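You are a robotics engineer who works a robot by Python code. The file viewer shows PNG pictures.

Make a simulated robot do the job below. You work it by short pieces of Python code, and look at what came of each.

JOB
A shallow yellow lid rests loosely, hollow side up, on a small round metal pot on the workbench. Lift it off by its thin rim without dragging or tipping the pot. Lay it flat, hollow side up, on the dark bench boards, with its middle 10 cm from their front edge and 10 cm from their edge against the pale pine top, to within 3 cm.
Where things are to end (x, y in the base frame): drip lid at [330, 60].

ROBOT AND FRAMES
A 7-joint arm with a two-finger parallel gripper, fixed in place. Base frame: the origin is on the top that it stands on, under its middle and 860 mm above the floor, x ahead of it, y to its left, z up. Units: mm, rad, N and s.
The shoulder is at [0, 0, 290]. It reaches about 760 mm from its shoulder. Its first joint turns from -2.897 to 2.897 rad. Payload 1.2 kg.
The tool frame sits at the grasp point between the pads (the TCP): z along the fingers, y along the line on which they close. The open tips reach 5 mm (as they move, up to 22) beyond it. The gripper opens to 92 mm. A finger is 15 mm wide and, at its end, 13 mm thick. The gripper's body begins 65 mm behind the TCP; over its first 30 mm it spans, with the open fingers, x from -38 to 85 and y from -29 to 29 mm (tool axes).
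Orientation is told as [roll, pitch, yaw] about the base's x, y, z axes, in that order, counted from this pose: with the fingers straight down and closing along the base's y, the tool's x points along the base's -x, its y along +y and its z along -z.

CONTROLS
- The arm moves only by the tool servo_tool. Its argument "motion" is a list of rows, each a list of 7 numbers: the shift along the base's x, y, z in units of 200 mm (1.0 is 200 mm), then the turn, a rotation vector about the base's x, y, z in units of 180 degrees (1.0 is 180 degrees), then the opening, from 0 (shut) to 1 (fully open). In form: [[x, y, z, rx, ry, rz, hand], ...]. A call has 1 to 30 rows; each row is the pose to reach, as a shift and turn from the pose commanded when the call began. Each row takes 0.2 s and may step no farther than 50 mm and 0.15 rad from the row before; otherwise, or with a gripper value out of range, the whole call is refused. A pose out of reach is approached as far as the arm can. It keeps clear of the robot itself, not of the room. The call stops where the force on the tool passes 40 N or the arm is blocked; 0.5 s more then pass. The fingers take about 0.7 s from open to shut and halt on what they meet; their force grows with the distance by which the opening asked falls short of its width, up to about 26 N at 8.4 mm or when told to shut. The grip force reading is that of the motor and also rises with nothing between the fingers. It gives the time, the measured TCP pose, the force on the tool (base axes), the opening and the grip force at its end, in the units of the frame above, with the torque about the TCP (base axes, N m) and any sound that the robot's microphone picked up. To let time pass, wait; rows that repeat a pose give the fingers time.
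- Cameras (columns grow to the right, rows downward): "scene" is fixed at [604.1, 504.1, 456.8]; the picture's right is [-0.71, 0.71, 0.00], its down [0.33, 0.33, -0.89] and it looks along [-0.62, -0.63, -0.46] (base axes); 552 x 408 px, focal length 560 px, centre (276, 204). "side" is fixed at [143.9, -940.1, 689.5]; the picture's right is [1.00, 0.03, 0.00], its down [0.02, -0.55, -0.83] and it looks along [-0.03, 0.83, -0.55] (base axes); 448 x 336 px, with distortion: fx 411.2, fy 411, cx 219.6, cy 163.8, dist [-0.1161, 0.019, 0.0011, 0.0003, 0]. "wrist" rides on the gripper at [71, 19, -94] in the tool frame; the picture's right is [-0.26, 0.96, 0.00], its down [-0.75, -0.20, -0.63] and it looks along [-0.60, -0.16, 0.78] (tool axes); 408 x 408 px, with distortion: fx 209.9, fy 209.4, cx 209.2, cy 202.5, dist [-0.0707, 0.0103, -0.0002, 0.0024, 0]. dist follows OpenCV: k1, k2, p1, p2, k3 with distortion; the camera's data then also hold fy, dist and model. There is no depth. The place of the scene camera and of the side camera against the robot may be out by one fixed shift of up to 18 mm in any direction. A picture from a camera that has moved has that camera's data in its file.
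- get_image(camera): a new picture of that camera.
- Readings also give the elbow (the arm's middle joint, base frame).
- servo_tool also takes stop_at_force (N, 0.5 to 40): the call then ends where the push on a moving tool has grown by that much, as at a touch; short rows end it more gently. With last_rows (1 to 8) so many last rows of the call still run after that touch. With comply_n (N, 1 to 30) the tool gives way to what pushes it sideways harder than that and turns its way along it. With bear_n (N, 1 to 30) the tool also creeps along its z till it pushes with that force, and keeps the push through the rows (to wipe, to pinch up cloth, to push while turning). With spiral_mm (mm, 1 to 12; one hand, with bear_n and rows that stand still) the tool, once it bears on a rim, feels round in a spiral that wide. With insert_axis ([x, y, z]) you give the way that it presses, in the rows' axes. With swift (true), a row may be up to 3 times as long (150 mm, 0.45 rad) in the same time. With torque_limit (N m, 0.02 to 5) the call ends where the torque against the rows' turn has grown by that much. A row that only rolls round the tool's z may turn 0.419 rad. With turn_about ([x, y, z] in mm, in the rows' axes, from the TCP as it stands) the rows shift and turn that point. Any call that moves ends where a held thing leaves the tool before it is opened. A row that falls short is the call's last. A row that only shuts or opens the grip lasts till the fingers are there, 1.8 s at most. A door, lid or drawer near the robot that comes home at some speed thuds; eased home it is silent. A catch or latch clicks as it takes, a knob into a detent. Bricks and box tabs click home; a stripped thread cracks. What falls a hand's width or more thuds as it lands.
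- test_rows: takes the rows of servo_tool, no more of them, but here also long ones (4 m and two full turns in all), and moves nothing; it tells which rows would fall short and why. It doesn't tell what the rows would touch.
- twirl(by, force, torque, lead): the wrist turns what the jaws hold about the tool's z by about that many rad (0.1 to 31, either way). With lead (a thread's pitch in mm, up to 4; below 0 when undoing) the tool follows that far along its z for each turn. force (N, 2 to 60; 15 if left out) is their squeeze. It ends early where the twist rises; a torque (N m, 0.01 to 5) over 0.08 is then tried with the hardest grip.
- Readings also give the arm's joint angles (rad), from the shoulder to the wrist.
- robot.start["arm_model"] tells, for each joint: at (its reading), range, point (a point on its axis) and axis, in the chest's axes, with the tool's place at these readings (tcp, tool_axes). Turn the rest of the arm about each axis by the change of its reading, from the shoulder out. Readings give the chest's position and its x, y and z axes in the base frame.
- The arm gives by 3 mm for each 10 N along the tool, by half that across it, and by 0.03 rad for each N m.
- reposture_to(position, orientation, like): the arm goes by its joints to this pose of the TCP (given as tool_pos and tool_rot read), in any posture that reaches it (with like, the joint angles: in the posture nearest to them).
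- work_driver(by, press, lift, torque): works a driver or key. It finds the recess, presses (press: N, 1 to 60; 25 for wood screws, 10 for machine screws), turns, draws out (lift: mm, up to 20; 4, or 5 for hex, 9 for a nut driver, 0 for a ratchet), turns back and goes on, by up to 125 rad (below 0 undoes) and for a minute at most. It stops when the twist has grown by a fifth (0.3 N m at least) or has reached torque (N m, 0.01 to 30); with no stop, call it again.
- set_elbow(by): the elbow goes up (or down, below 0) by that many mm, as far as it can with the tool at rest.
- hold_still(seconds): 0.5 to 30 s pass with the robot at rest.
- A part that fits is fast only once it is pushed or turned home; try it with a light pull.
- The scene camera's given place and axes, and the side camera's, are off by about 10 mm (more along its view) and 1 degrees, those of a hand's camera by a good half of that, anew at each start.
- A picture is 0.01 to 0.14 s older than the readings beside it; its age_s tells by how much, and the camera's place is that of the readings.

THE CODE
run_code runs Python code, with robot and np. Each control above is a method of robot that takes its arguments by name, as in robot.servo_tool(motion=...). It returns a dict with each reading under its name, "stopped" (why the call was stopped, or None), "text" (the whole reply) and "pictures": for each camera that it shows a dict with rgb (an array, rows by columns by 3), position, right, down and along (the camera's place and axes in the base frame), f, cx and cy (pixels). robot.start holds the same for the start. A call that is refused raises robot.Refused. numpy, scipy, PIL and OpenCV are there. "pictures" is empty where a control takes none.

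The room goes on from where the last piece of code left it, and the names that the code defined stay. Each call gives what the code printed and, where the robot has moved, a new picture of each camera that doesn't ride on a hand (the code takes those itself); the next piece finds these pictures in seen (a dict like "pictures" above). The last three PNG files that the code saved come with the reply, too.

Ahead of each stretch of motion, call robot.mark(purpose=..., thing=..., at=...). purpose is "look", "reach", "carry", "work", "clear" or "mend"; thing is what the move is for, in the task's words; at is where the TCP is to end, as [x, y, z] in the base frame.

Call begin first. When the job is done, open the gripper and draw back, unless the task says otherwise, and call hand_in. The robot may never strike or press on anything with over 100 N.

Request:
begin()

```text
The code runs in /workdir/runs/start0.
time: 0.0
tool_pos: [333.4, -2.7, 282.1]
tool_rot: [0.002, 0.001, -0.001]
ft_force: [-0.1, -0.7, 0.8]
ft_torque: [0.0, 0.02, -0.01]
gripper_width: 92.1
finger_force: 0.1
joint angles: [-0.003, 0.169, -0.016, 1.864, -0.009, 1.11, -0.003]
elbow: [79.9, 2.0, 571.7]
chest position: [-1.3, 0.1, 289.8]
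chest axes: [[1.0, -0.0002, 0.0], [0.0002, 1.0, 0.0], [0.0, 0.0, 1.0]]
at 0 s; pictures: scene, side
```

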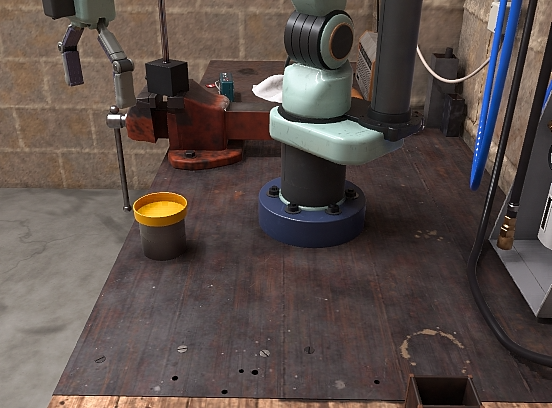

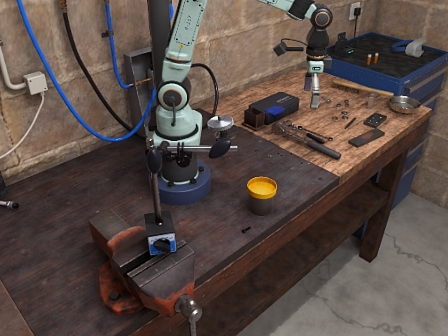

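```python
from PIL import Image
import cv2
print(robot.start.keys())
print(robot.start['text'])
print(robot.start['arm_model'])
P={}
for c in ['scene','side','wrist']:
    r=robot.get_image(camera=c)
    p=r['pictures'][c]; P[c]=p
    print(c,{k:v for k,v in p.items() if k!='rgb'})
def crop(img,x0,y0,x1,y1,s,name):
    im=Image.fromarray(img[y0:y1,x0:x1]).resize(((x1-x0)*s,(y1-y0)*s),Image.BICUBIC); im.save(name)
crop(P['scene']['rgb'],110,170,210,270,9,'a.png')
crop(P['side']['rgb'],230,160,300,230,12,'b.png')
crop(P['wrist']['rgb'],0,0,408,408,2,'c.png')
```

```text
dict_keys(['stopped', 'text', 'time', 'tool_pos', 'tool_rot', 'ft_force', 'ft_torque', 'gripper_width', 'finger_force', 'joint angles', 'elbow', 'chest position', 'chest axes', 'pictures', 'arm_model'])
time: 0.0
tool_pos: [333.4, -2.7, 282.1]
tool_rot: [0.002, 0.001, -0.001]
ft_force: [-0.1, -0.7, 0.8]
ft_torque: [0.0, 0.02, -0.01]
gripper_width: 92.1
finger_force: 0.1
joint angles: [-0.003, 0.169, -0.016, 1.864, -0.009, 1.11, -0.003]
elbow: [79.9, 2.0, 571.7]
chest position: [-1.3, 0.1, 289.8]
chest axes: [[1.0, -0.0002, 0.0], [0.0002, 1.0, 0.0], [0.0, 0.0, 1.0]]
{'at': [-0.00384, 0.16912, -0.01588, 1.86366, -0.00942, 1.11055, -0.00297], 'range': [[-2.86234, 2.86234], [-1.46608, 2.05949], [-2.56563, 2.56563], [0.03491, 2.56563], [-1.46608, 1.46608], [-2.00713, 2.00713], [-3.00197, 3.00197]], 'point': [[0.0, 0.0, -100.0], [0.0, 0.0, 0.0], [14.6, 0.1, 85.8], [78.4, -0.2, 280.8], [285.1, -2.8, 211.4], [333.4, -2.9, 187.4], [333.3, -2.8, 117.4]], 'axis': [[0.0, 0.0, -1.0], [-0.0038, 1.0, 0.0], [0.1683, 0.0006, 0.9857], [0.0119, 0.9999, -0.0027], [-0.4457, 0.0029, -0.8952], [0.0033, 1.0, 0.0016], [-0.0017, 0.0016, -1.0]], 'slides': [False, False, False, False, False, False, False], 'tcp': [333.1, -2.6, -8.6],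 'tool_axes': [[-1.0, 0.0004, 0.0017], [0.0004, 1.0, 0.0016], [-0.0017, 0.0016, -1.0]]}
scene {'position': array([604.1, 504.1, 456.8]), 'right': array([-0.7091,  0.7051,  0.    ]), 'down': array([ 0.3265,  0.3283, -0.8864]), 'along': array([-0.625 , -0.6285, -0.463 ]), 'f': 560.5, 'cx': 276.0, 'cy': 204.0, 'age_s': 0.046}
side {'position': array([ 143.9, -940.1,  689.5]), 'right': array([0.9994, 0.0347, 0.    ]), 'down': array([ 0.0192, -0.5526, -0.8332]), 'along': array([-0.0289,  0.8327, -0.553 ]), 'f': 411.2, 'cx': 219.6, 'cy': 163.8, 'fy': 411.0, 'dist': array([-0.1161,  0.019 ,  0.0011,  0.0003,  0.    ]), 'model': 'radial', 'age_s': 0.043}
wrist {'position': array([263.2,  16.8, 374.6]), 'right': array([0.2618, 0.9651, 0.001 ]), 'down': array([ 0.7552, -0.2055,  0.6225]), 'along': array([ 0.6009, -0.1623, -0.7826]), 'f': 209.9, 'cx': 209.2, 'cy': 202.5, 'fy': 209.4, 'dist': array([-0.0707,  0.0103, -0.0002,  0.0024,  0.    ]), 'model': 'radial', 'age_s': 0.02}
at 0 s; pictures: a.png, b.png, c.png
```

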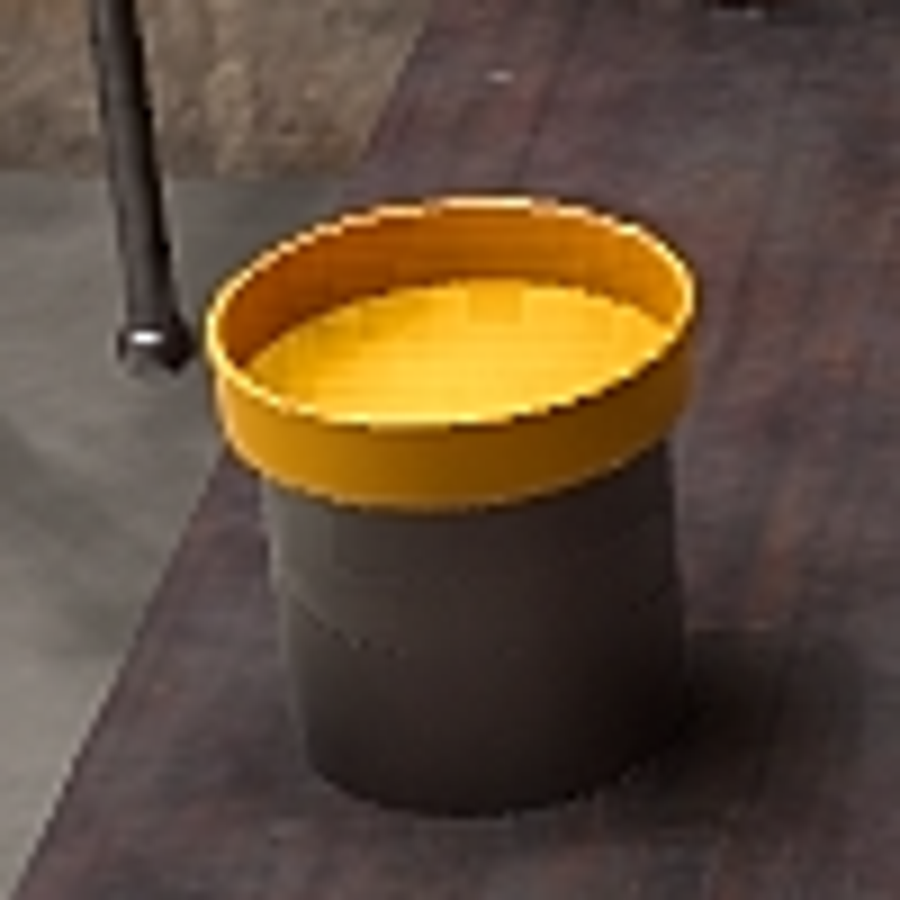

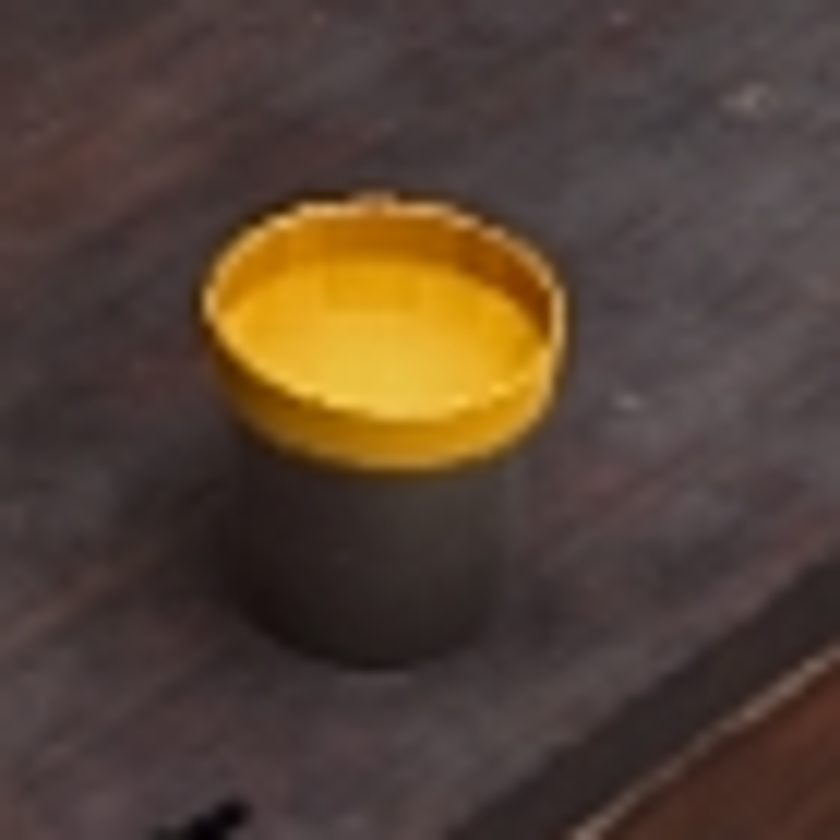

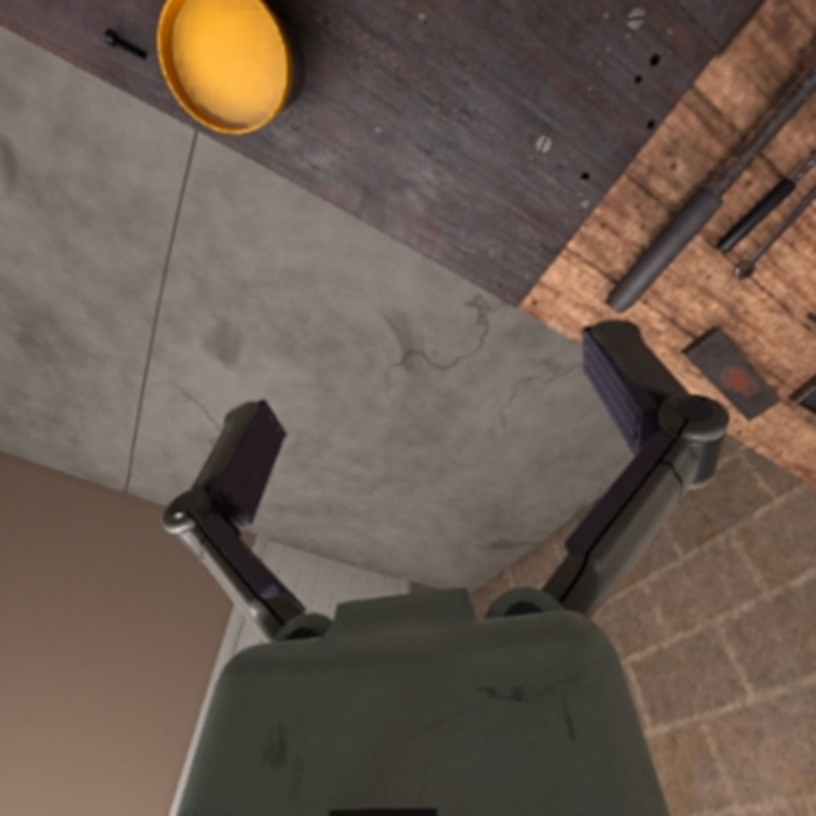

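```python
def KD(p):
    K=np.array([[p['f'],0,p['cx']],[0,p.get('fy',p['f']),p['cy']],[0,0,1.]])
    return K,np.array(p.get('dist',np.zeros(5)),float)
def Rm(p): return np.array([p['right'],p['down'],p['along']],float)
def proj(p,X):
    X=np.atleast_2d(X).astype(float); K,D=KD(p)
    Xc=(X-p['position'])@Rm(p).T
    return cv2.projectPoints(Xc,np.zeros(3),np.zeros(3),K,D)[0][:,0]
def ray(p,uv):
    K,D=KD(p)
    n=cv2.undistortPointsIter(np.array(uv,float).reshape(-1,1,2),K,D,None,None,(3,50,1e-9))[:,0]
    d=np.c_[n,np.ones(len(n))]@Rm(p)
    return d/np.linalg.norm(d,axis=1,keepdims=True)
def onz(p,uv,z):
    d=ray(p,uv); return p['position']+d*((z-p['position'][2])/d[:,2:3])
def tri(l):
    A=np.zeros((3,3));b=np.zeros(3)
    for p,uv in l:
        d=ray(p,[uv])[0];M=np.eye(3)-np.outer(d,d);A+=M;b+=M@p['position']
    X=np.linalg.solve(A,b)
    return X,[np.round(proj(p,X)[0]-uv,1) for p,uv in l]
S,D,W=P['scene'],P['side'],P['wrist']
def cs(pts,x0,y0,s): return np.array(pts,float)/s+[x0,y0]-0.5
rimS=cs([(210,335),(230,285),(300,240),(400,208),(500,200),(600,215),(670,250),(695,295),(670,345),(600,388),(500,418),(400,425),(300,412),(235,378)],110,170,9)
rimD=cs([(206,298),(235,245),(300,208),(380,202),(450,210),(520,248),(560,310),(545,365),(480,405),(400,416),(320,402),(240,358)],230,160,12)
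rimW=cs([(163,10),(159,50),(172,90),(200,122),(235,133),(270,121),(289,90),(290,55),(275,17)],0,0,2)
def circ(X):
    A=np.c_[2*X[:,:2],np.ones(len(X))];s=np.linalg.lstsq(A,(X[:,:2]**2).sum(1),rcond=None)[0]
    r=np.sqrt(s[2]+s[0]**2+s[1]**2);return np.round([s[0],s[1],r,np.std(np.linalg.norm(X[:,:2]-s[:2],axis=1))],1)
for z in [60,70,80,90,100]:
    print(z,circ(onz(S,rimS,z)),circ(onz(D,rimD,z)),circ(onz(W,rimW,z)))
# pot bottom
print('pot',circ(onz(S,cs([(310,760),(350,795),(450,815),(550,803),(640,765),(685,715)],110,170,9),0)),circ(onz(D,cs([(255,615),(300,650),(380,668),(450,652),(495,610)],230,160,12),0)))
print('front S',onz(S,[(135,219),(100,295),(53,395)],0).round())
print('pine S',onz(S,[(53,395),(200,397),(400,400),(540,403)],0).round())
print('front W',onz(W,cs([(0,27),(195,127),(360,220),(519,306)],0,0,2),0).round())
print('pine W',onz(W,cs([(519,306),(620,178),(764,0)],0,0,2),0).round())
print('D',onz(D,[(339,178),(250,132),(200,283)],0).round())
crop(S['rgb'],0,0,552,408,2,'a.png');crop(D['rgb'],0,0,448,336,3,'b.png')
```

```text
60 [ 193.9 -160.4   40.9    0.5] [222.4 -86.5  38.3   0.6] [217.  -92.2  39.7   0.4]
70 [ 204.2 -143.7   39.8    0.4] [ 221.2 -100.1   37.7    0.6] [218.5 -88.7  38.5   0.4]
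80 [ 214.6 -126.9   38.8    0.4] [ 219.9 -113.6   37.1    0.6] [219.9 -85.3  37.2   0.4]
90 [ 224.9 -110.2   37.8    0.4] [ 218.7 -127.2   36.5    0.6] [221.4 -81.8  36.    0.3]
100 [235.2 -93.4  36.7   0.4] [ 217.4 -140.8   35.8    0.6] [222.9 -78.3  34.7   0.3]
pot [ 2.116e+02 -1.325e+02  3.250e+01  2.000e-01] [ 2.215e+02 -1.077e+02  2.780e+01  2.000e-01]
front S [[ 193. -244.    0.]
 [ 341.  -95.    0.]
 [ 466.   28.   -0.]]
pine S [[466.  28.  -0.]
 [356. 141.   0.]
 [210. 293.   0.]
 [109. 398.   0.]]
front W [[ 140. -259.    0.]
 [ 239. -156.    0.]
 [ 342.  -57.    0.]
 [ 457.   64.    0.]]
pine W [[457.  64.   0.]
 [364. 159.   0.]
 [271. 257.   0.]]
D [[ 458.   36.    0.]
 [ 205.  299.    0.]
 [  82. -361.    0.]]
at 0 s; pictures: a.png, b.png
```

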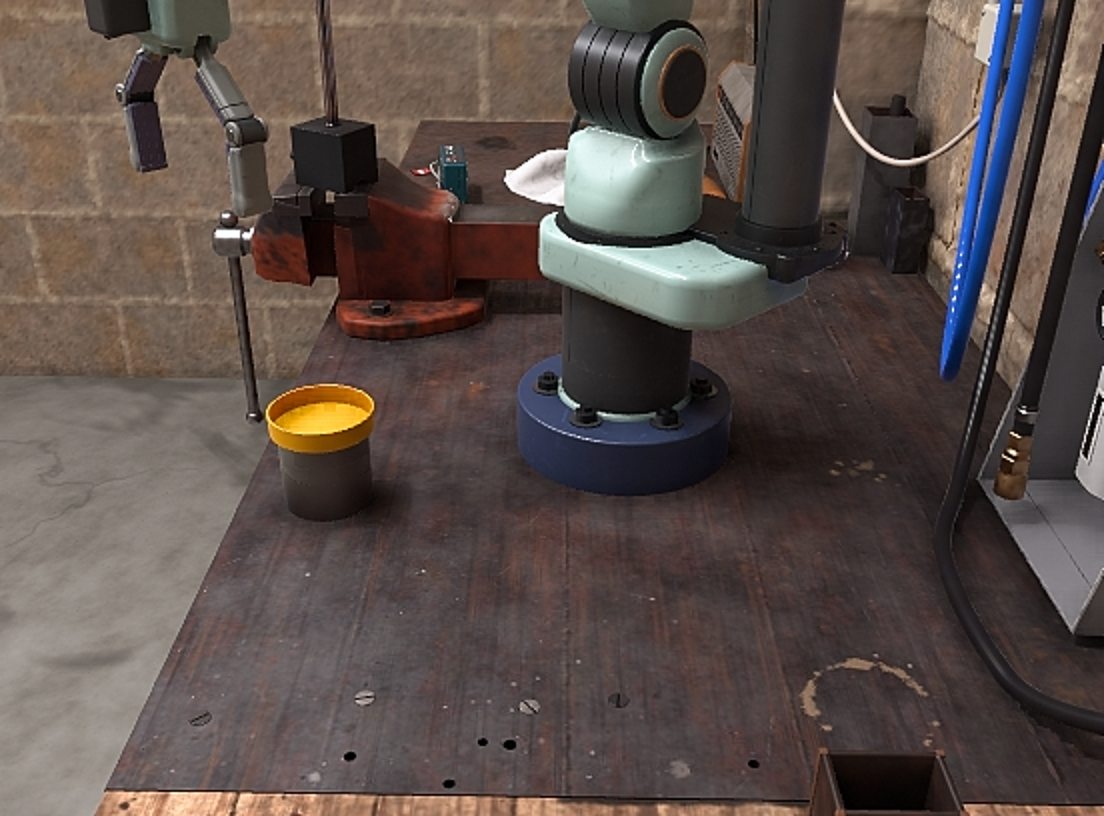

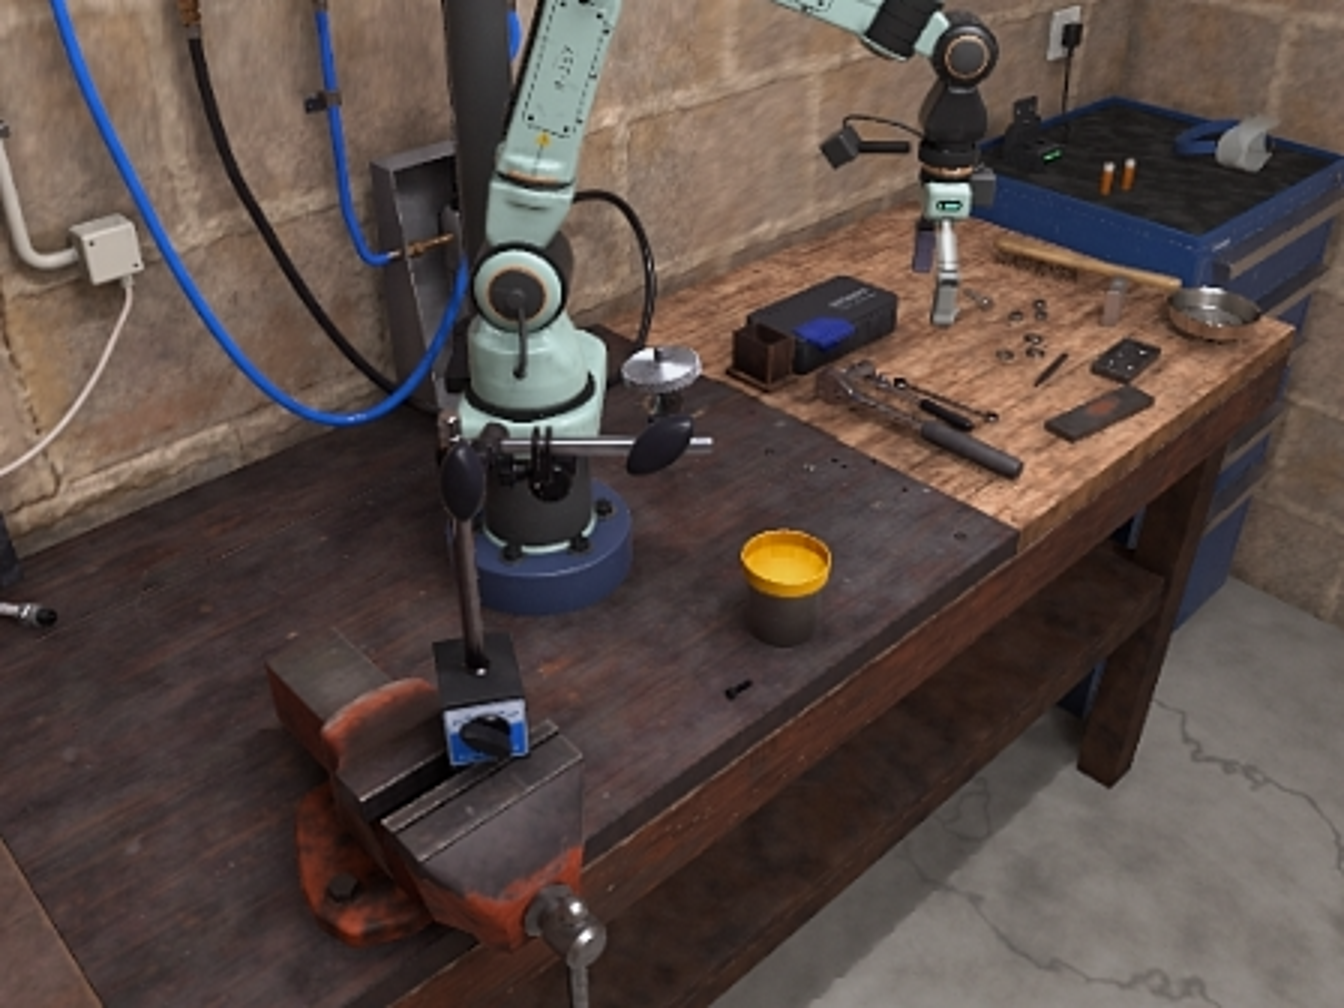

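```python
crop(S['rgb'],40,0,160,120,8,'a.png');crop(D['rgb'],280,40,350,120,12,'b.png');crop(W['rgb'],70,140,380,330,4,'c.png')
```

```text
at 0 s; pictures: a.png, b.png, c.png
```

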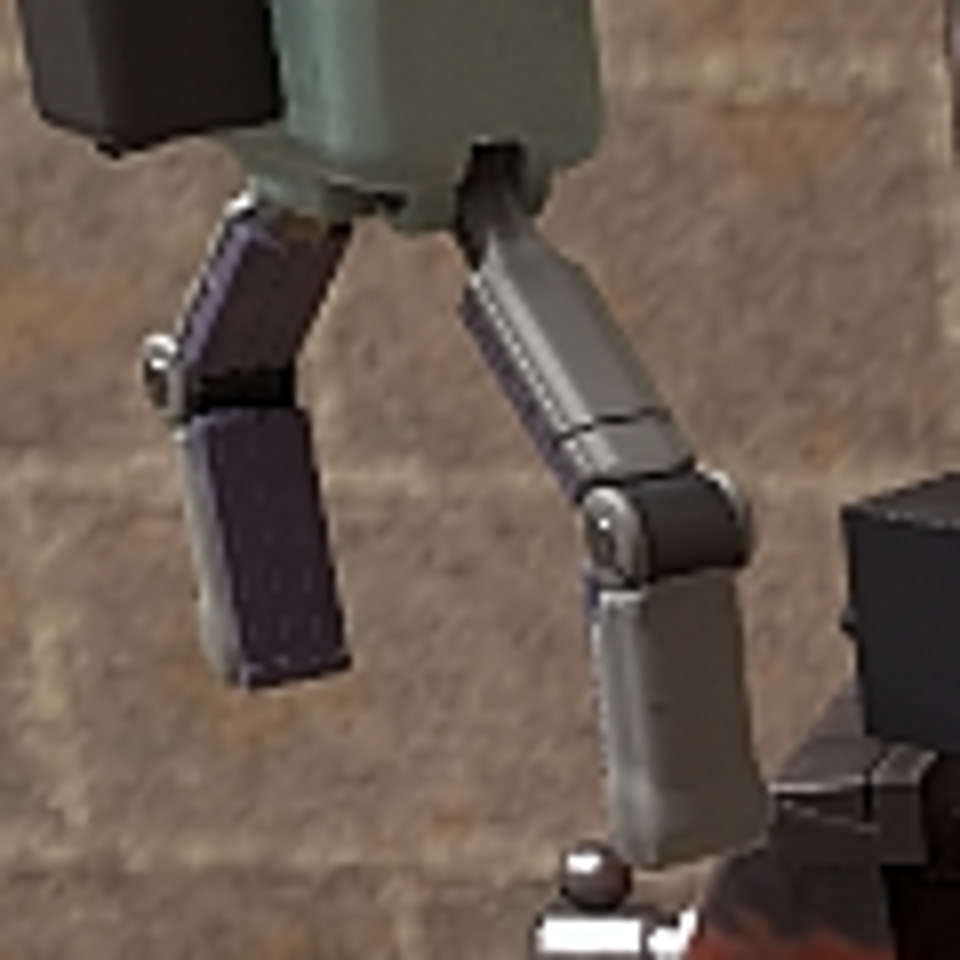

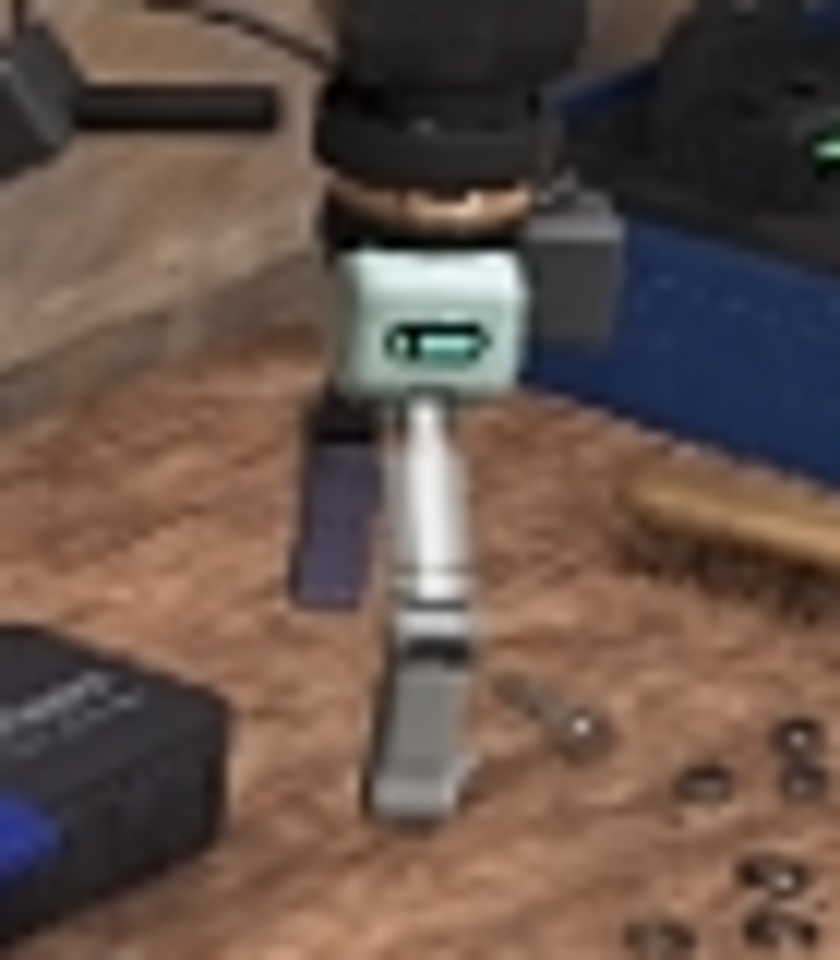

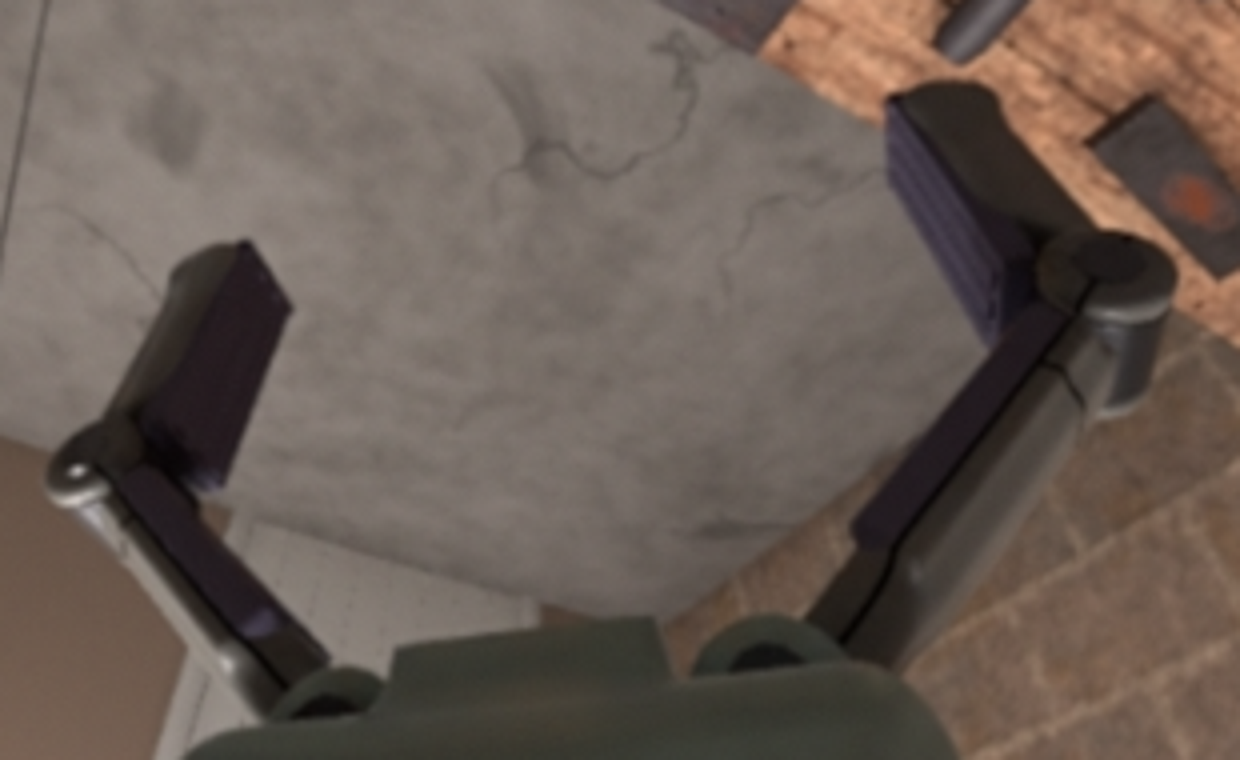

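```python
crop(S['rgb'],245,160,380,260,8,'a2.png');crop(D['rgb'],140,130,350,220,6,'b2.png');crop(W['rgb'],220,0,400,170,6,'c2.png')
```

```text
at 0 s; pictures: a2.png, b2.png, c2.png
```

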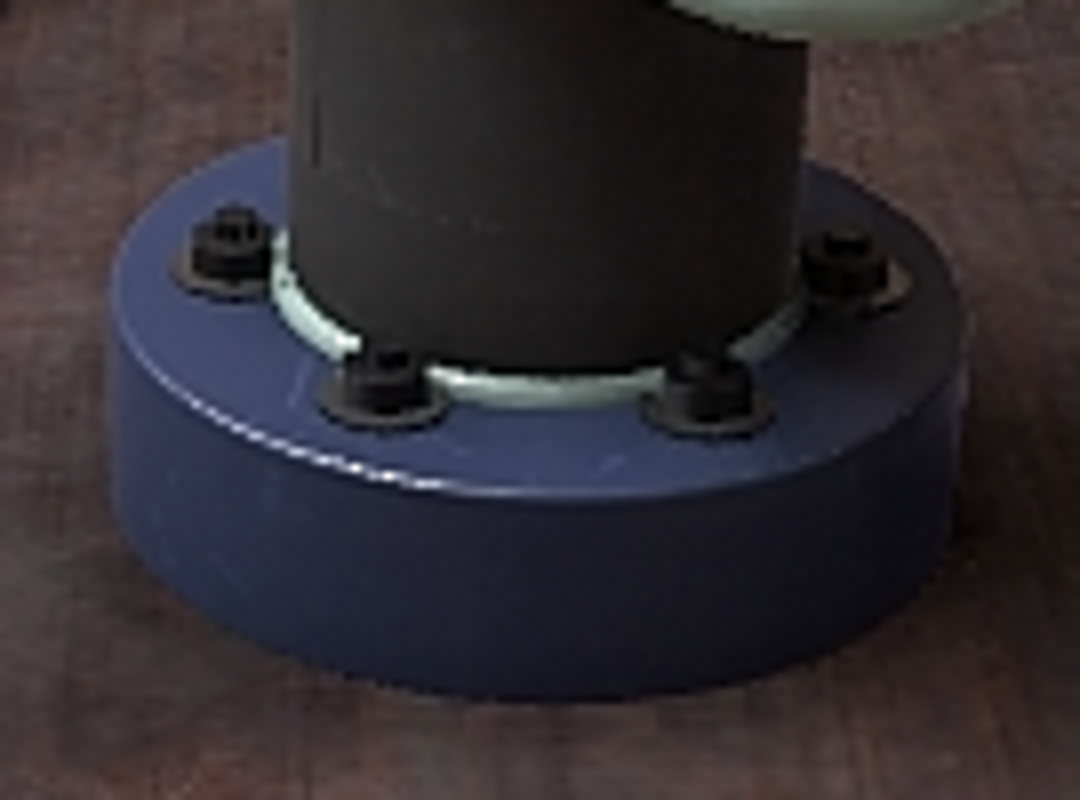

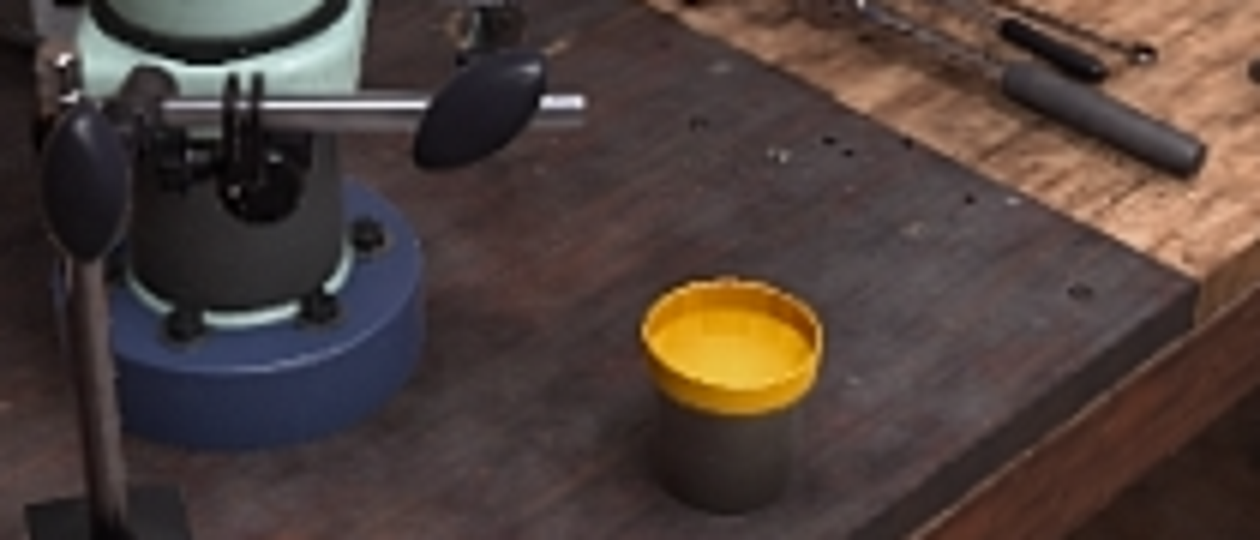

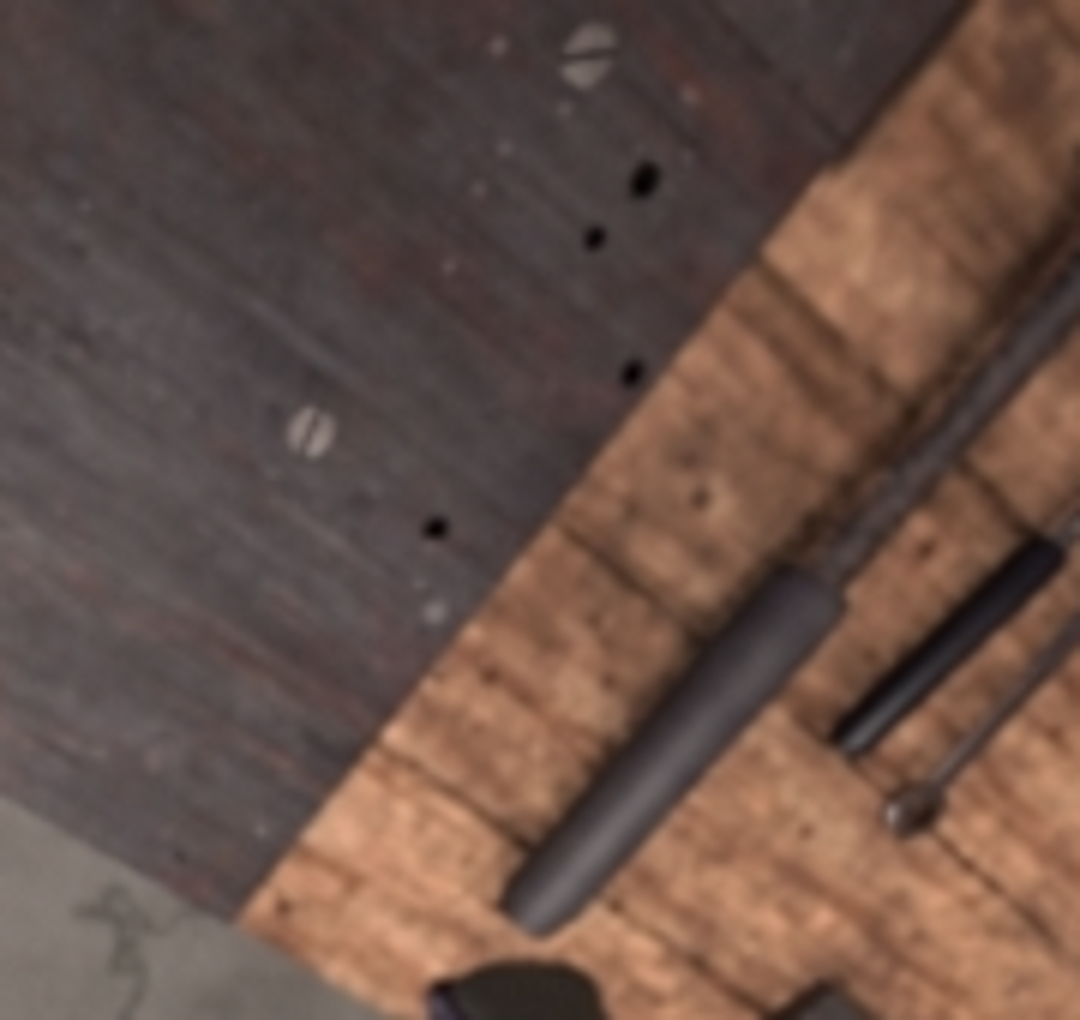

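```python
from scipy.optimize import least_squares
from scipy.spatial.transform import Rotation as Ro
R0=np.diag([-1.,1,-1])
def toolR(r): return Ro.from_euler('xyz',r['tool_rot']).as_matrix()@R0
def adj(p,v,Rt=np.eye(3)):
    q=dict(p);R=Ro.from_rotvec(Rt@v[3:6]).as_matrix()
    q['position']=p['position']+Rt@v[:3]
    for k in('right','down','along'):q[k]=R@p[k]
    return q
st=robot.start;T0=np.array(st['tool_pos']);Rt0=toolR(st)
mS=cs([(364,698),(528,707),(349,756),(448,783),(482,742),(509,744),(105,790),(200,718),(618,700)],0,0,2)
mD=cs([(912,229),(779,155),(969,199),(908,144),(849,153),(829,141),(1199,281),(1080,292),(699,123)],140,130,6)
mW=cs([(311,432),(588,56),(434,527),(631,374),(595,238),(645,180),(237,922)],220,0,6)
bS=cs([(120,535),(170,600),(260,655),(400,692),(550,703),(700,692),(830,655),(920,595)],245,160,8)
btS=cs([(112,300),(150,372),(230,428),(330,465),(430,486),(600,497),(750,481),(880,435),(960,365),(950,265),(880,195),(200,168),(135,230)],245,160,8)
bD=cs([(130,433),(200,449),(270,449),(350,427),(410,380)],140,130,6)
btD=cs([(125,358),(220,372),(320,357),(390,318),(422,260),(390,205)],140,130,6)
# pad tip corners in tool frame
fS=cs([(243,688),(352,669)],40,0,8); fSX=np.array([[-7.5,-46,5],[7.5,-46,5]])
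fD=cs([(292,607),(360,609)],280,40,12); fDX=np.array([[7.5,46,5],[-7.5,46,5]])
fW=cs([(247,240),(294,307),(888,98),(888,180)],70,140,4); fWX=np.array([[7.5,-46,5],[-7.5,-46,5],[7.5,46,5],[-7.5,46,5]])
potS=cs([(310,760),(350,795),(450,815),(550,803),(640,765)],110,170,9);potD=cs([(255,615),(300,650),(380,668),(450,652),(495,610)],230,160,12)
lowS=cs([(228,445),(270,480),(340,503),(420,510),(500,503),(600,473),(670,430)],110,170,9)
floorS=cs([(255,365),(320,315),(400,288),(490,278),(580,285),(650,310)],110,170,9)
print(proj(S,T0+fSX@Rt0.T)-fS,proj(D,T0+fDX@Rt0.T)-fD,proj(W,T0+fWX@Rt0.T)-fW)
def cres(p,uv,c,r):
    X=onz(p,uv,c[2]);d=X[:,:2]-c[:2];a=np.arctan2(d[:,1],d[:,0])
    f=lambda a:proj(p,np.c_[c[0]+r*np.cos(a),c[1]+r*np.sin(a),np.full(len(a),c[2])])
    u=f(a);t=f(a+.01)-f(a-.01);t/=np.linalg.norm(t,axis=1,keepdims=True)
    e=uv-u;return e[:,0]*t[:,1]-e[:,1]*t[:,0]
def res0(v):
    s=adj(S,v[0:6]);d=adj(D,v[6:12]);w=adj(W,v[12:18],Rt0)
    c=v[18:21];r=v[21];rb,hb,rp,zl,zf=v[22:27];pc=v[27:29];M=np.c_[v[29:47].reshape(-1,2),np.zeros(9)]
    o=[v[0:3]/12,v[3:6]/.015,v[6:9]/12,v[9:12]/.015,v[12:15]/4,v[15:18]/.008]
    o+=[(proj(s,M)-mS).ravel()/.5,(proj(d,M)-mD).ravel()/.5,(proj(w,M[:7])-mW).ravel()/.5]
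    o+=[(proj(s,T0+fSX@Rt0.T)-fS).ravel()/1.2,(proj(d,T0+fDX@Rt0.T)-fD).ravel()/.7,(proj(w,T0+fWX@Rt0.T)-fW).ravel()/1.5]
    o+=[cres(s,rimS,c,r)/.5,cres(d,rimD,c,r)/.5,cres(w,rimW,c,r)/.7]
    z=np.zeros(3);h=np.array([0,0,hb])
    o+=[cres(s,bS,z,rb)/.7,cres(d,bD,z,rb)/.7,cres(s,btS,h,rb)/.7,cres(d,btD,h,rb)/.7]
    o+=[cres(s,potS,np.r_[pc,0],rp)/.7,cres(d,potD,np.r_[pc,0],rp)/.7,(pc-c[:2])/2]
    o+=[cres(s,lowS,np.r_[c[:2],zl],r+1)/.7,cres(s,floorS,np.r_[c[:2],zf],r-1)/.7]
    return np.concatenate(o)
v0=np.r_[np.zeros(18),220,-100,80,37,85,45,31,65,67,220,-100,onz(S,mS,0)[:,:2].ravel()]
sol=least_squares(res0,v0,x_scale='jac');v=sol.x
sd=np.sqrt(np.diag(np.linalg.inv(sol.jac.T@sol.jac)))
np.set_printoptions(suppress=True,precision=3)
print(sol.cost,len(sol.fun));print(v[:18].reshape(3,6));print(v[18:29],sd[18:29]);print(v[29:].reshape(-1,2))
```

```text
[[14.86388045 16.74140253]
 [14.07049481 16.14335424]] [[ 0.27497432 -3.02639907]
 [ 0.44730967 -3.04884181]] [[-0.0305503   3.03185571]
 [-0.61006953  3.85215992]
 [-2.76202703  3.13750698]
 [-1.84779714  5.08708761]]
339.10921592515655 176
[[ -0.645  15.665 -29.203  -0.018   0.011  -0.009]
 [ -3.481  44.458  34.171  -0.036  -0.004  -0.006]
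 [ -2.163   0.968   0.603   0.012  -0.005   0.014]]
[222.468 -86.534  82.362  37.058  83.456  47.146  23.477  68.729  69.74
 236.526 -80.145] [0.7   0.756 0.483 0.192 0.43  0.581 0.781 0.637 0.719 1.136 1.239]
[[328.598  95.265]
 [267.915 165.838]
 [360.856 125.393]
 [336.557 177.07 ]
 [304.398 167.678]
 [295.27  179.22 ]
 [462.845  56.793]
 [401.719  43.508]
 [228.405 197.644]]
at 0 s; pictures: none, as the robot has not moved
```

```python
names=[('prior',18),('mS',18),('mD',18),('mW',14),('fS',4),('fD',4),('fW',8),('rimS',12),('rimD',12),('rimW',9),('bS',8),('bD',5),('btS',13),('btD',6),('potS',5),('potD',5),('pc',2),('low',7),('floor',6)]
def show(f):
    i=0
    for n,k in names: print(n,np.round(f[i:i+k],1));i+=k
show(sol.fun)
sol=least_squares(res0,v0,x_scale='jac',loss='cauchy');v=sol.x
show(sol.fun);print(v[:18].reshape(3,6));print(v[18:29]);print(v[29:].reshape(-1,2))
g=(255*(S['rgb']/255.)**.5).astype(np.uint8);crop(g,110,180,210,280,9,'a.png')
g=(255*(D['rgb']/255.)**.5).astype(np.uint8);crop(g,230,160,300,230,12,'b.png')
```

```text
prior [-0.1  1.3 -2.4 -1.2  0.7 -0.6 -0.3  3.7  2.8 -2.4 -0.2 -0.4 -0.5  0.2
  0.2  1.5 -0.7  1.7]
mS [ 0.1  1.4  0.4 -0.5  0.2 -0.2 -0.1 -0.9  0.1 -0.7  0.2 -0.7  0.3  1.2
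  0.2  1.2  0.  -0.8]
mD [ 0.2  2.1  0.6 -0.7  0.1  0.8  0.7 -0.3  0.5 -0.3  0.7 -0.5 -1.   2.1
 -1.3  3.3  1.1 -1.8]
mW [-0.7 -0.8 -0.2  0.3  0.2  0.3  0.7  0.2  0.3  0.3  0.1  0.3 -0.8  0. ]
fS [-0.8  0.4 -1.3  0.2]
fD [0.5 2.3 0.9 2.3]
fW [ 0.2 -0.1  0.1  0.6 -0.4 -1.2  0.3  0.6]
rimS [ 1.4 -0.2 -0.8 -1.8 -1.8 -1.  -0.3 -0.5 -0.7 -0.7 -1.  -0.7]
rimD [-0.2  1.2  0.9  2.1  1.5  1.7  0.9  0.7 -0.7 -1.7 -1.2 -0.6]
rimW [ 0.1  0.8  0.1 -0.1 -0.3 -0.5  0.7  0.3 -0.7]
bS [-0.5  0.7 -0.3  0.8  1.   1.9  2.5  2.2]
bD [1.7 1.1 2.9 2.8 1.7]
btS [-0.  -2.3 -0.3  0.1 -0.2 -0.4 -0.6 -1.1 -1.6 -1.4 -1.2  0.3 -0.9]
btD [-3.2 -1.2  1.6  1.6  0.2 -1.4]
potS [-3.2 -1.2 -4.5  3.7 11.9]
potD [ 7.9 -7.5 -7.4 -5.6 -3.1]
pc [-0.8  1.8]
low [ 7.   3.2  1.4  0.4 -0.2 -0.6 -0.7]
floor [-0.2  0.3  1.8  0.1 -0.5 -0.5]
prior [-0.  0. -0.  0. -0. -0.  0.  0.  0.  0. -0. -0. -0. -0. -0.  0. -0.  0.]
mS [0.  0.  0.  0.  0.  0.  0.  0.  0.  0.  0.  0.  0.  0.1 0.  0.  0.  0. ]
mD [ 2.5  7.   0.8  4.1  3.3  5.5  2.5  4.5  1.6  4.5  1.4  4.3  6.5  7.1
  4.3  8.1 -0.1  3. ]
mW [-43.   14.1 -44.8  14.4 -39.3  15.6 -39.5  14.5 -41.8  14.6 -42.5  14.3
 -36.5  16. ]
fS [12.4 14.  11.7 13.5]
fD [ 0.4 -4.3  0.6 -4.4]
fW [-0.   2.  -0.4  2.6 -1.8  2.1 -1.2  3.4]
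rimS [-17.4 -19.7 -19.2 -18.2 -16.  -12.1  -6.8   0.8  16.2  25.5  16.7  15.1]
rimD [  3.3 -10.7  -1.7   4.3   5.7   6.1   5.4   4.7  -1.4  -5.5  -7.   -7.1]
rimW [ -6.3  -4.6  10.1  16.2  15.8  11.9   3.2  -9.  -16.2]
bS [-18.7 -18.4 -13.3  -4.7   4.1  11.5  15.6  18.6]
bD [22.9 21.2 -5.3 -5.3 -5.4]
btS [ -5.1  -3.4 -15.7  -7.3   3.2   9.7  12.9  15.7  18.7  24.1  15.2   0.3
  -5.9]
btD [-18.4 -17.7  -6.3  -5.8  -5.4  -3.9]
potS [ -0.7   5.1 -11.7  -4.5  11.9]
potD [25.6 10.6  0.2 -0.9 -1.7]
pc [-1.5 -0.6]
low [ 0.   0.  -9.  -7.1 -5.1 -3.5 -2. ]
floor [  0.6   3.6 -15.3  -5.3   1.7   3.8]
[[-0.  0. -0.  0. -0. -0.]
 [ 0.  0.  0.  0. -0. -0.]
 [-0. -0. -0.  0. -0.  0.]]
[ 220.    -100.      80.      37.      85.      45.      31.      80.737
  111.727  220.    -100.   ]
[[325.818  66.309]
 [262.537 139.939]
 [359.469  98.216]
 [333.384 151.888]
 [300.263 142.065]
 [290.571 153.877]
 [466.245  26.714]
 [402.797  13.262]
 [220.944 172.99 ]]
at 0 s; pictures: a.png, b.png
```

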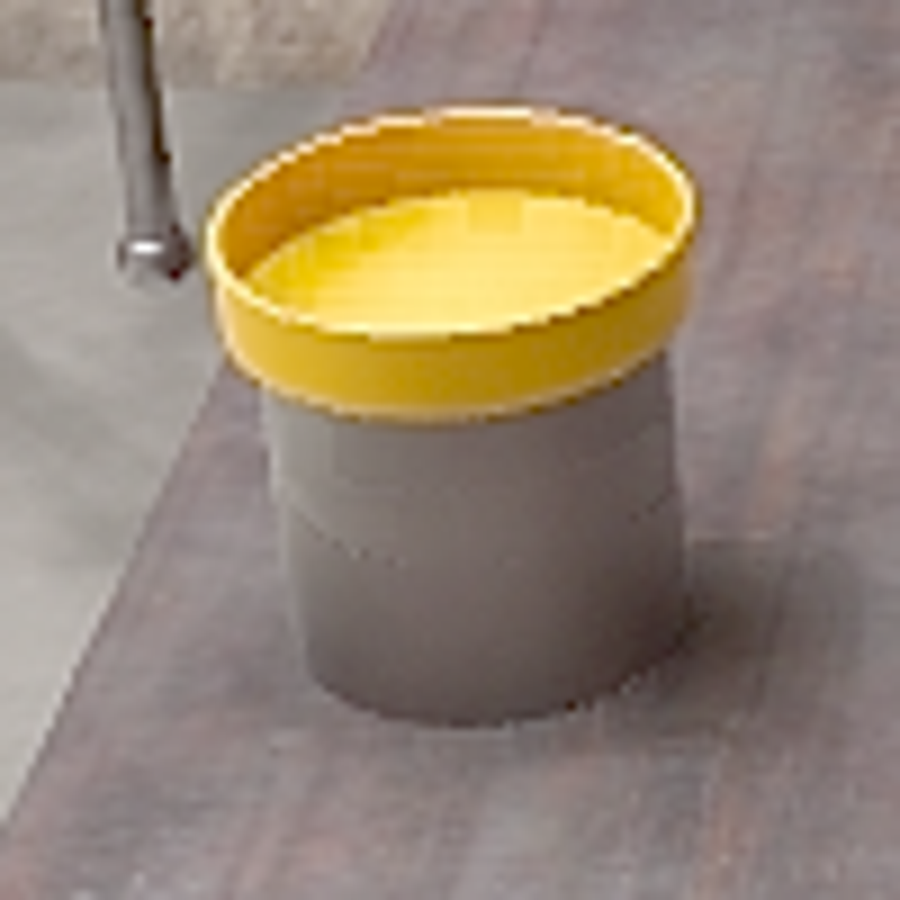

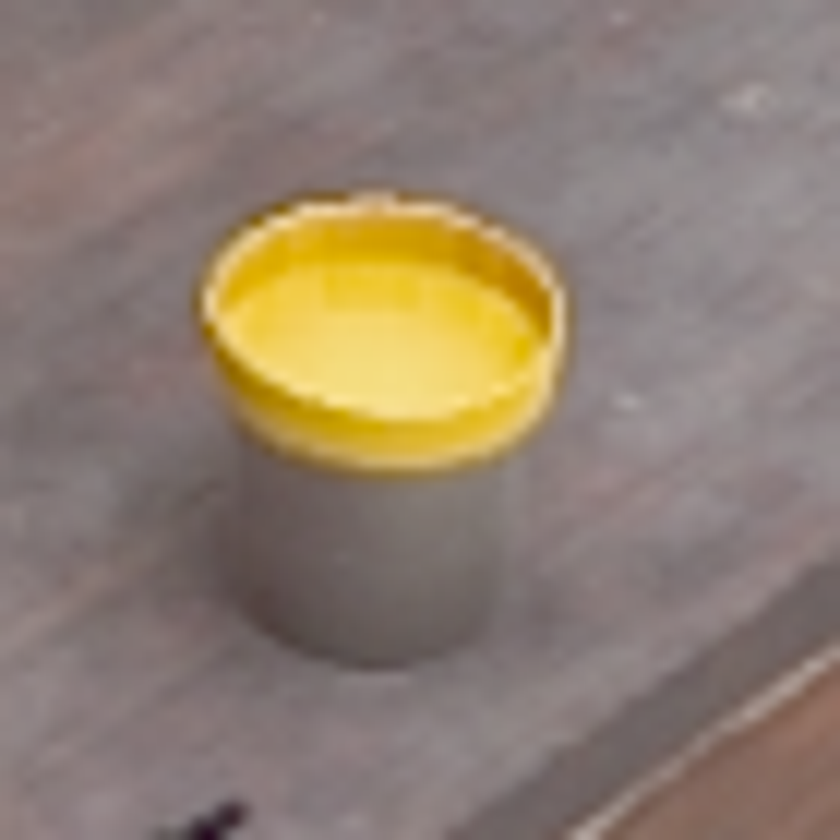

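```python
AA=np.linspace(0,2*np.pi,360,endpoint=False)
def cpts(c,r): return np.c_[c[0]+r*np.cos(AA),c[1]+r*np.sin(AA),np.full(len(AA),c[2])]
def proj(p,X):
    X=np.atleast_2d(X).astype(float);K,Dd=KD(p);Xc=(X-p['position'])@Rm(p).T
    x=Xc[:,0]/Xc[:,2];y=Xc[:,1]/Xc[:,2];r2=x*x+y*y;k=1+Dd[0]*r2+Dd[1]*r2*r2
    return np.c_[K[0,0]*(x*k+2*Dd[2]*x*y+Dd[3]*(r2+2*x*x))+K[0,2],K[1,1]*(y*k+Dd[2]*(r2+2*y*y)+2*Dd[3]*x*y)+K[1,2]]
def cres(p,uv,c,r):
    U=proj(p,cpts(c,r));i=np.argmin(((uv[:,None]-U[None])**2).sum(2),1)
    t=U[(i+1)%360]-U[i-1];t/=np.linalg.norm(t,axis=1,keepdims=True);e=uv-U[i]
    return e[:,0]*t[:,1]-e[:,1]*t[:,0]
v0[:3]=[0,15,-20];v0[18:21]=[222,-90,82];v0[27:29]=[222,-90]
xs=np.ones(len(v0));xs[[3,4,5,9,10,11,15,16,17]]=.002
sol=least_squares(res0,v0,x_scale=xs);v=sol.x
sd=np.sqrt(np.diag(np.linalg.inv(sol.jac.T@sol.jac)))
print(sol.cost);show(sol.fun);print(v[:18].reshape(3,6));print(v[18:29],sd[18:29]);print(v[29:].reshape(-1,2))
```

```text
19.33896403022723
prior [-0.8  1.2 -0.7  1.   0.1  0.5 -0.1  1.1  0.7 -0.3  0.1 -0.2 -0.2 -0.4
 -0.3 -0.  -0.6  0. ]
mS [ 0.1  0.   0.2  0.   0.2 -0.5 -0.2  0.  -0.  -0.1  0.   0.3  0.3 -0.4
  0.   0.  -0.  -0.1]
mD [ 0.6  0.9  0.2 -0.1  0.   0.1 -0.1  0.2 -0.   0.2  0.   0.2 -0.2 -0.8
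 -0.   0.1 -0.  -0.3]
mW [ 0.2 -0.3 -0.2  0.   0.4  0.6  0.2 -0.2  0.1  0.  -0.2 -0.2  0.2  1.2]
fS [ 0.2 -0.1 -0.2 -0.4]
fD [0.3 0.7 0.6 0.7]
fW [ 1.1 -0.4  0.6  0.3 -0.7 -0.7 -0.1  0.8]
rimS [ 0.6  0.3  0.6 -0.1 -0.1  0.2  0.4  0.2  0.5  0.8  0.4  0.4]
rimD [ 0.1  0.6 -0.1  0.4 -0.1  0.4 -0.1  0.5  0.3 -0.6 -0.8 -0.6]
rimW [-0.1  0.3 -0.3 -0.2 -0.4 -0.8  0.2 -0.4 -1.4]
bS [-1.1 -0.1 -0.6 -1.  -1.1  0.   0.9  0.7]
bD [ 0.2 -0.4  0.4  0.8  0.4]
btS [-0.1 -0.6  0.1 -0.2 -0.2  0.2  0.4  0.3  0.  -0.  -0.5  0.6  0. ]
btD [-0.3  0.9 -0.2  0.4  0.2  0.1]
potS [-0.4  0.3 -0.3 -0.   0.4]
potD [ 0.4 -0.5  0.5  0.1 -0.2]
pc [-0.   0.1]
low [ 0.3 -0.1  0.5 -0.1 -0.3 -0.4 -0.3]
floor [ 0.3  0.6  1.4  0.2 -0.2 -0.3]
[[-9.198 14.909 -8.292  0.015  0.002  0.007]
 [-1.411 13.32   8.92  -0.004  0.001 -0.003]
 [-0.876 -1.403 -1.112 -0.    -0.005  0.   ]]
[221.437 -88.573  75.537  37.481  84.393  44.62   29.18   62.149  61.428
 222.016 -88.858] [0.713 0.774 0.572 0.193 0.431 0.599 0.808 0.712 0.824 1.067 1.118]
[[327.054  99.505]
 [264.308 169.555]
 [358.969 130.012]
 [333.223 181.471]
 [301.031 171.766]
 [291.552 183.249]
 [463.467  62.708]
 [402.452  49.55 ]
 [223.231 200.853]]
at 0 s; pictures: none, as the robot has not moved
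```

```python
V0=v.copy()
cmd=np.array(st['tool_pos'],float)
def mj(t): return t*t*(3-2*t)
def rows_to(goal,n,h0,h1):
    d=np.array(goal,float)-cmd
    return [[*(d*mj((i+1)/n)/200),0,0,0,(h0+(h1-h0)*min(1,(i+1)/(n*.8)))/92] for i in range(n)]
goal=np.array([221.4,-126,122.])
rows=rows_to(goal,10,92,24)
t=robot.test_rows(motion=rows+[[*((np.array([221.4,-126,85])-cmd)/200),0,0,0,.26],[*((np.array([326,24,25])-cmd)/200),0,0,0,.26]]);print(t['text'])
```

```text
every row is in reach
at 0 s; pictures: scene, side
```

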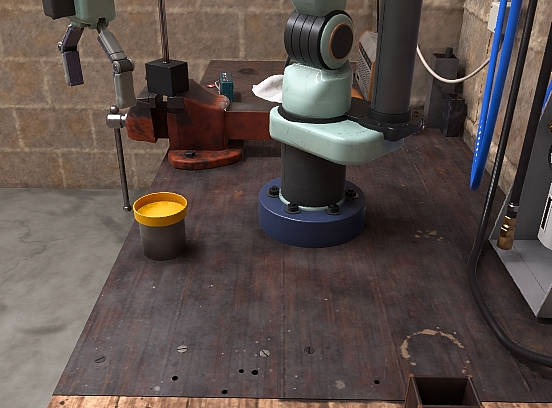

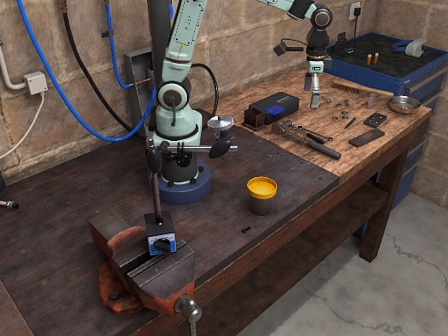

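```python
robot.mark(purpose='reach',thing='yellow lid, by its thin rim',at=[221,-126,88])
r1=robot.servo_tool(motion=rows);cmd=goal.copy();print(r1['text'])
def pics():
    return {c:robot.get_image(camera=c)['pictures'][c] for c in ['scene','side','wrist']}
P1=pics()
crop(P1['scene']['rgb'],100,140,210,270,8,'a.png');crop(P1['side']['rgb'],225,140,305,225,12,'b.png');crop(P1['wrist']['rgb'],130,60,330,260,5,'c.png')
```

```text
time: 2.5
tool_pos: [220.6, -126.7, 121.5]
tool_rot: [0.005, 0.0, 0.0]
ft_force: [0.2, 0.1, 0.2]
ft_torque: [0.02, 0.0, 0.02]
gripper_width: 24.7
finger_force: 0.1
joint angles: [0.298, 0.34, -0.274, 2.412, -0.105, 0.401, -0.518]
elbow: [115.3, -45.0, 553.9]
joints allow a turn about the tool's z of: [3.491, -2.443]
chest position: [-1.3, 0.1, 289.8]
chest axes: [[1.0, 0.0, 0.0], [0.0, 1.0, 0.0], [0.0, 0.0, 1.0]]
at 3 s; pictures: scene, side, a.png, b.png, c.png
```

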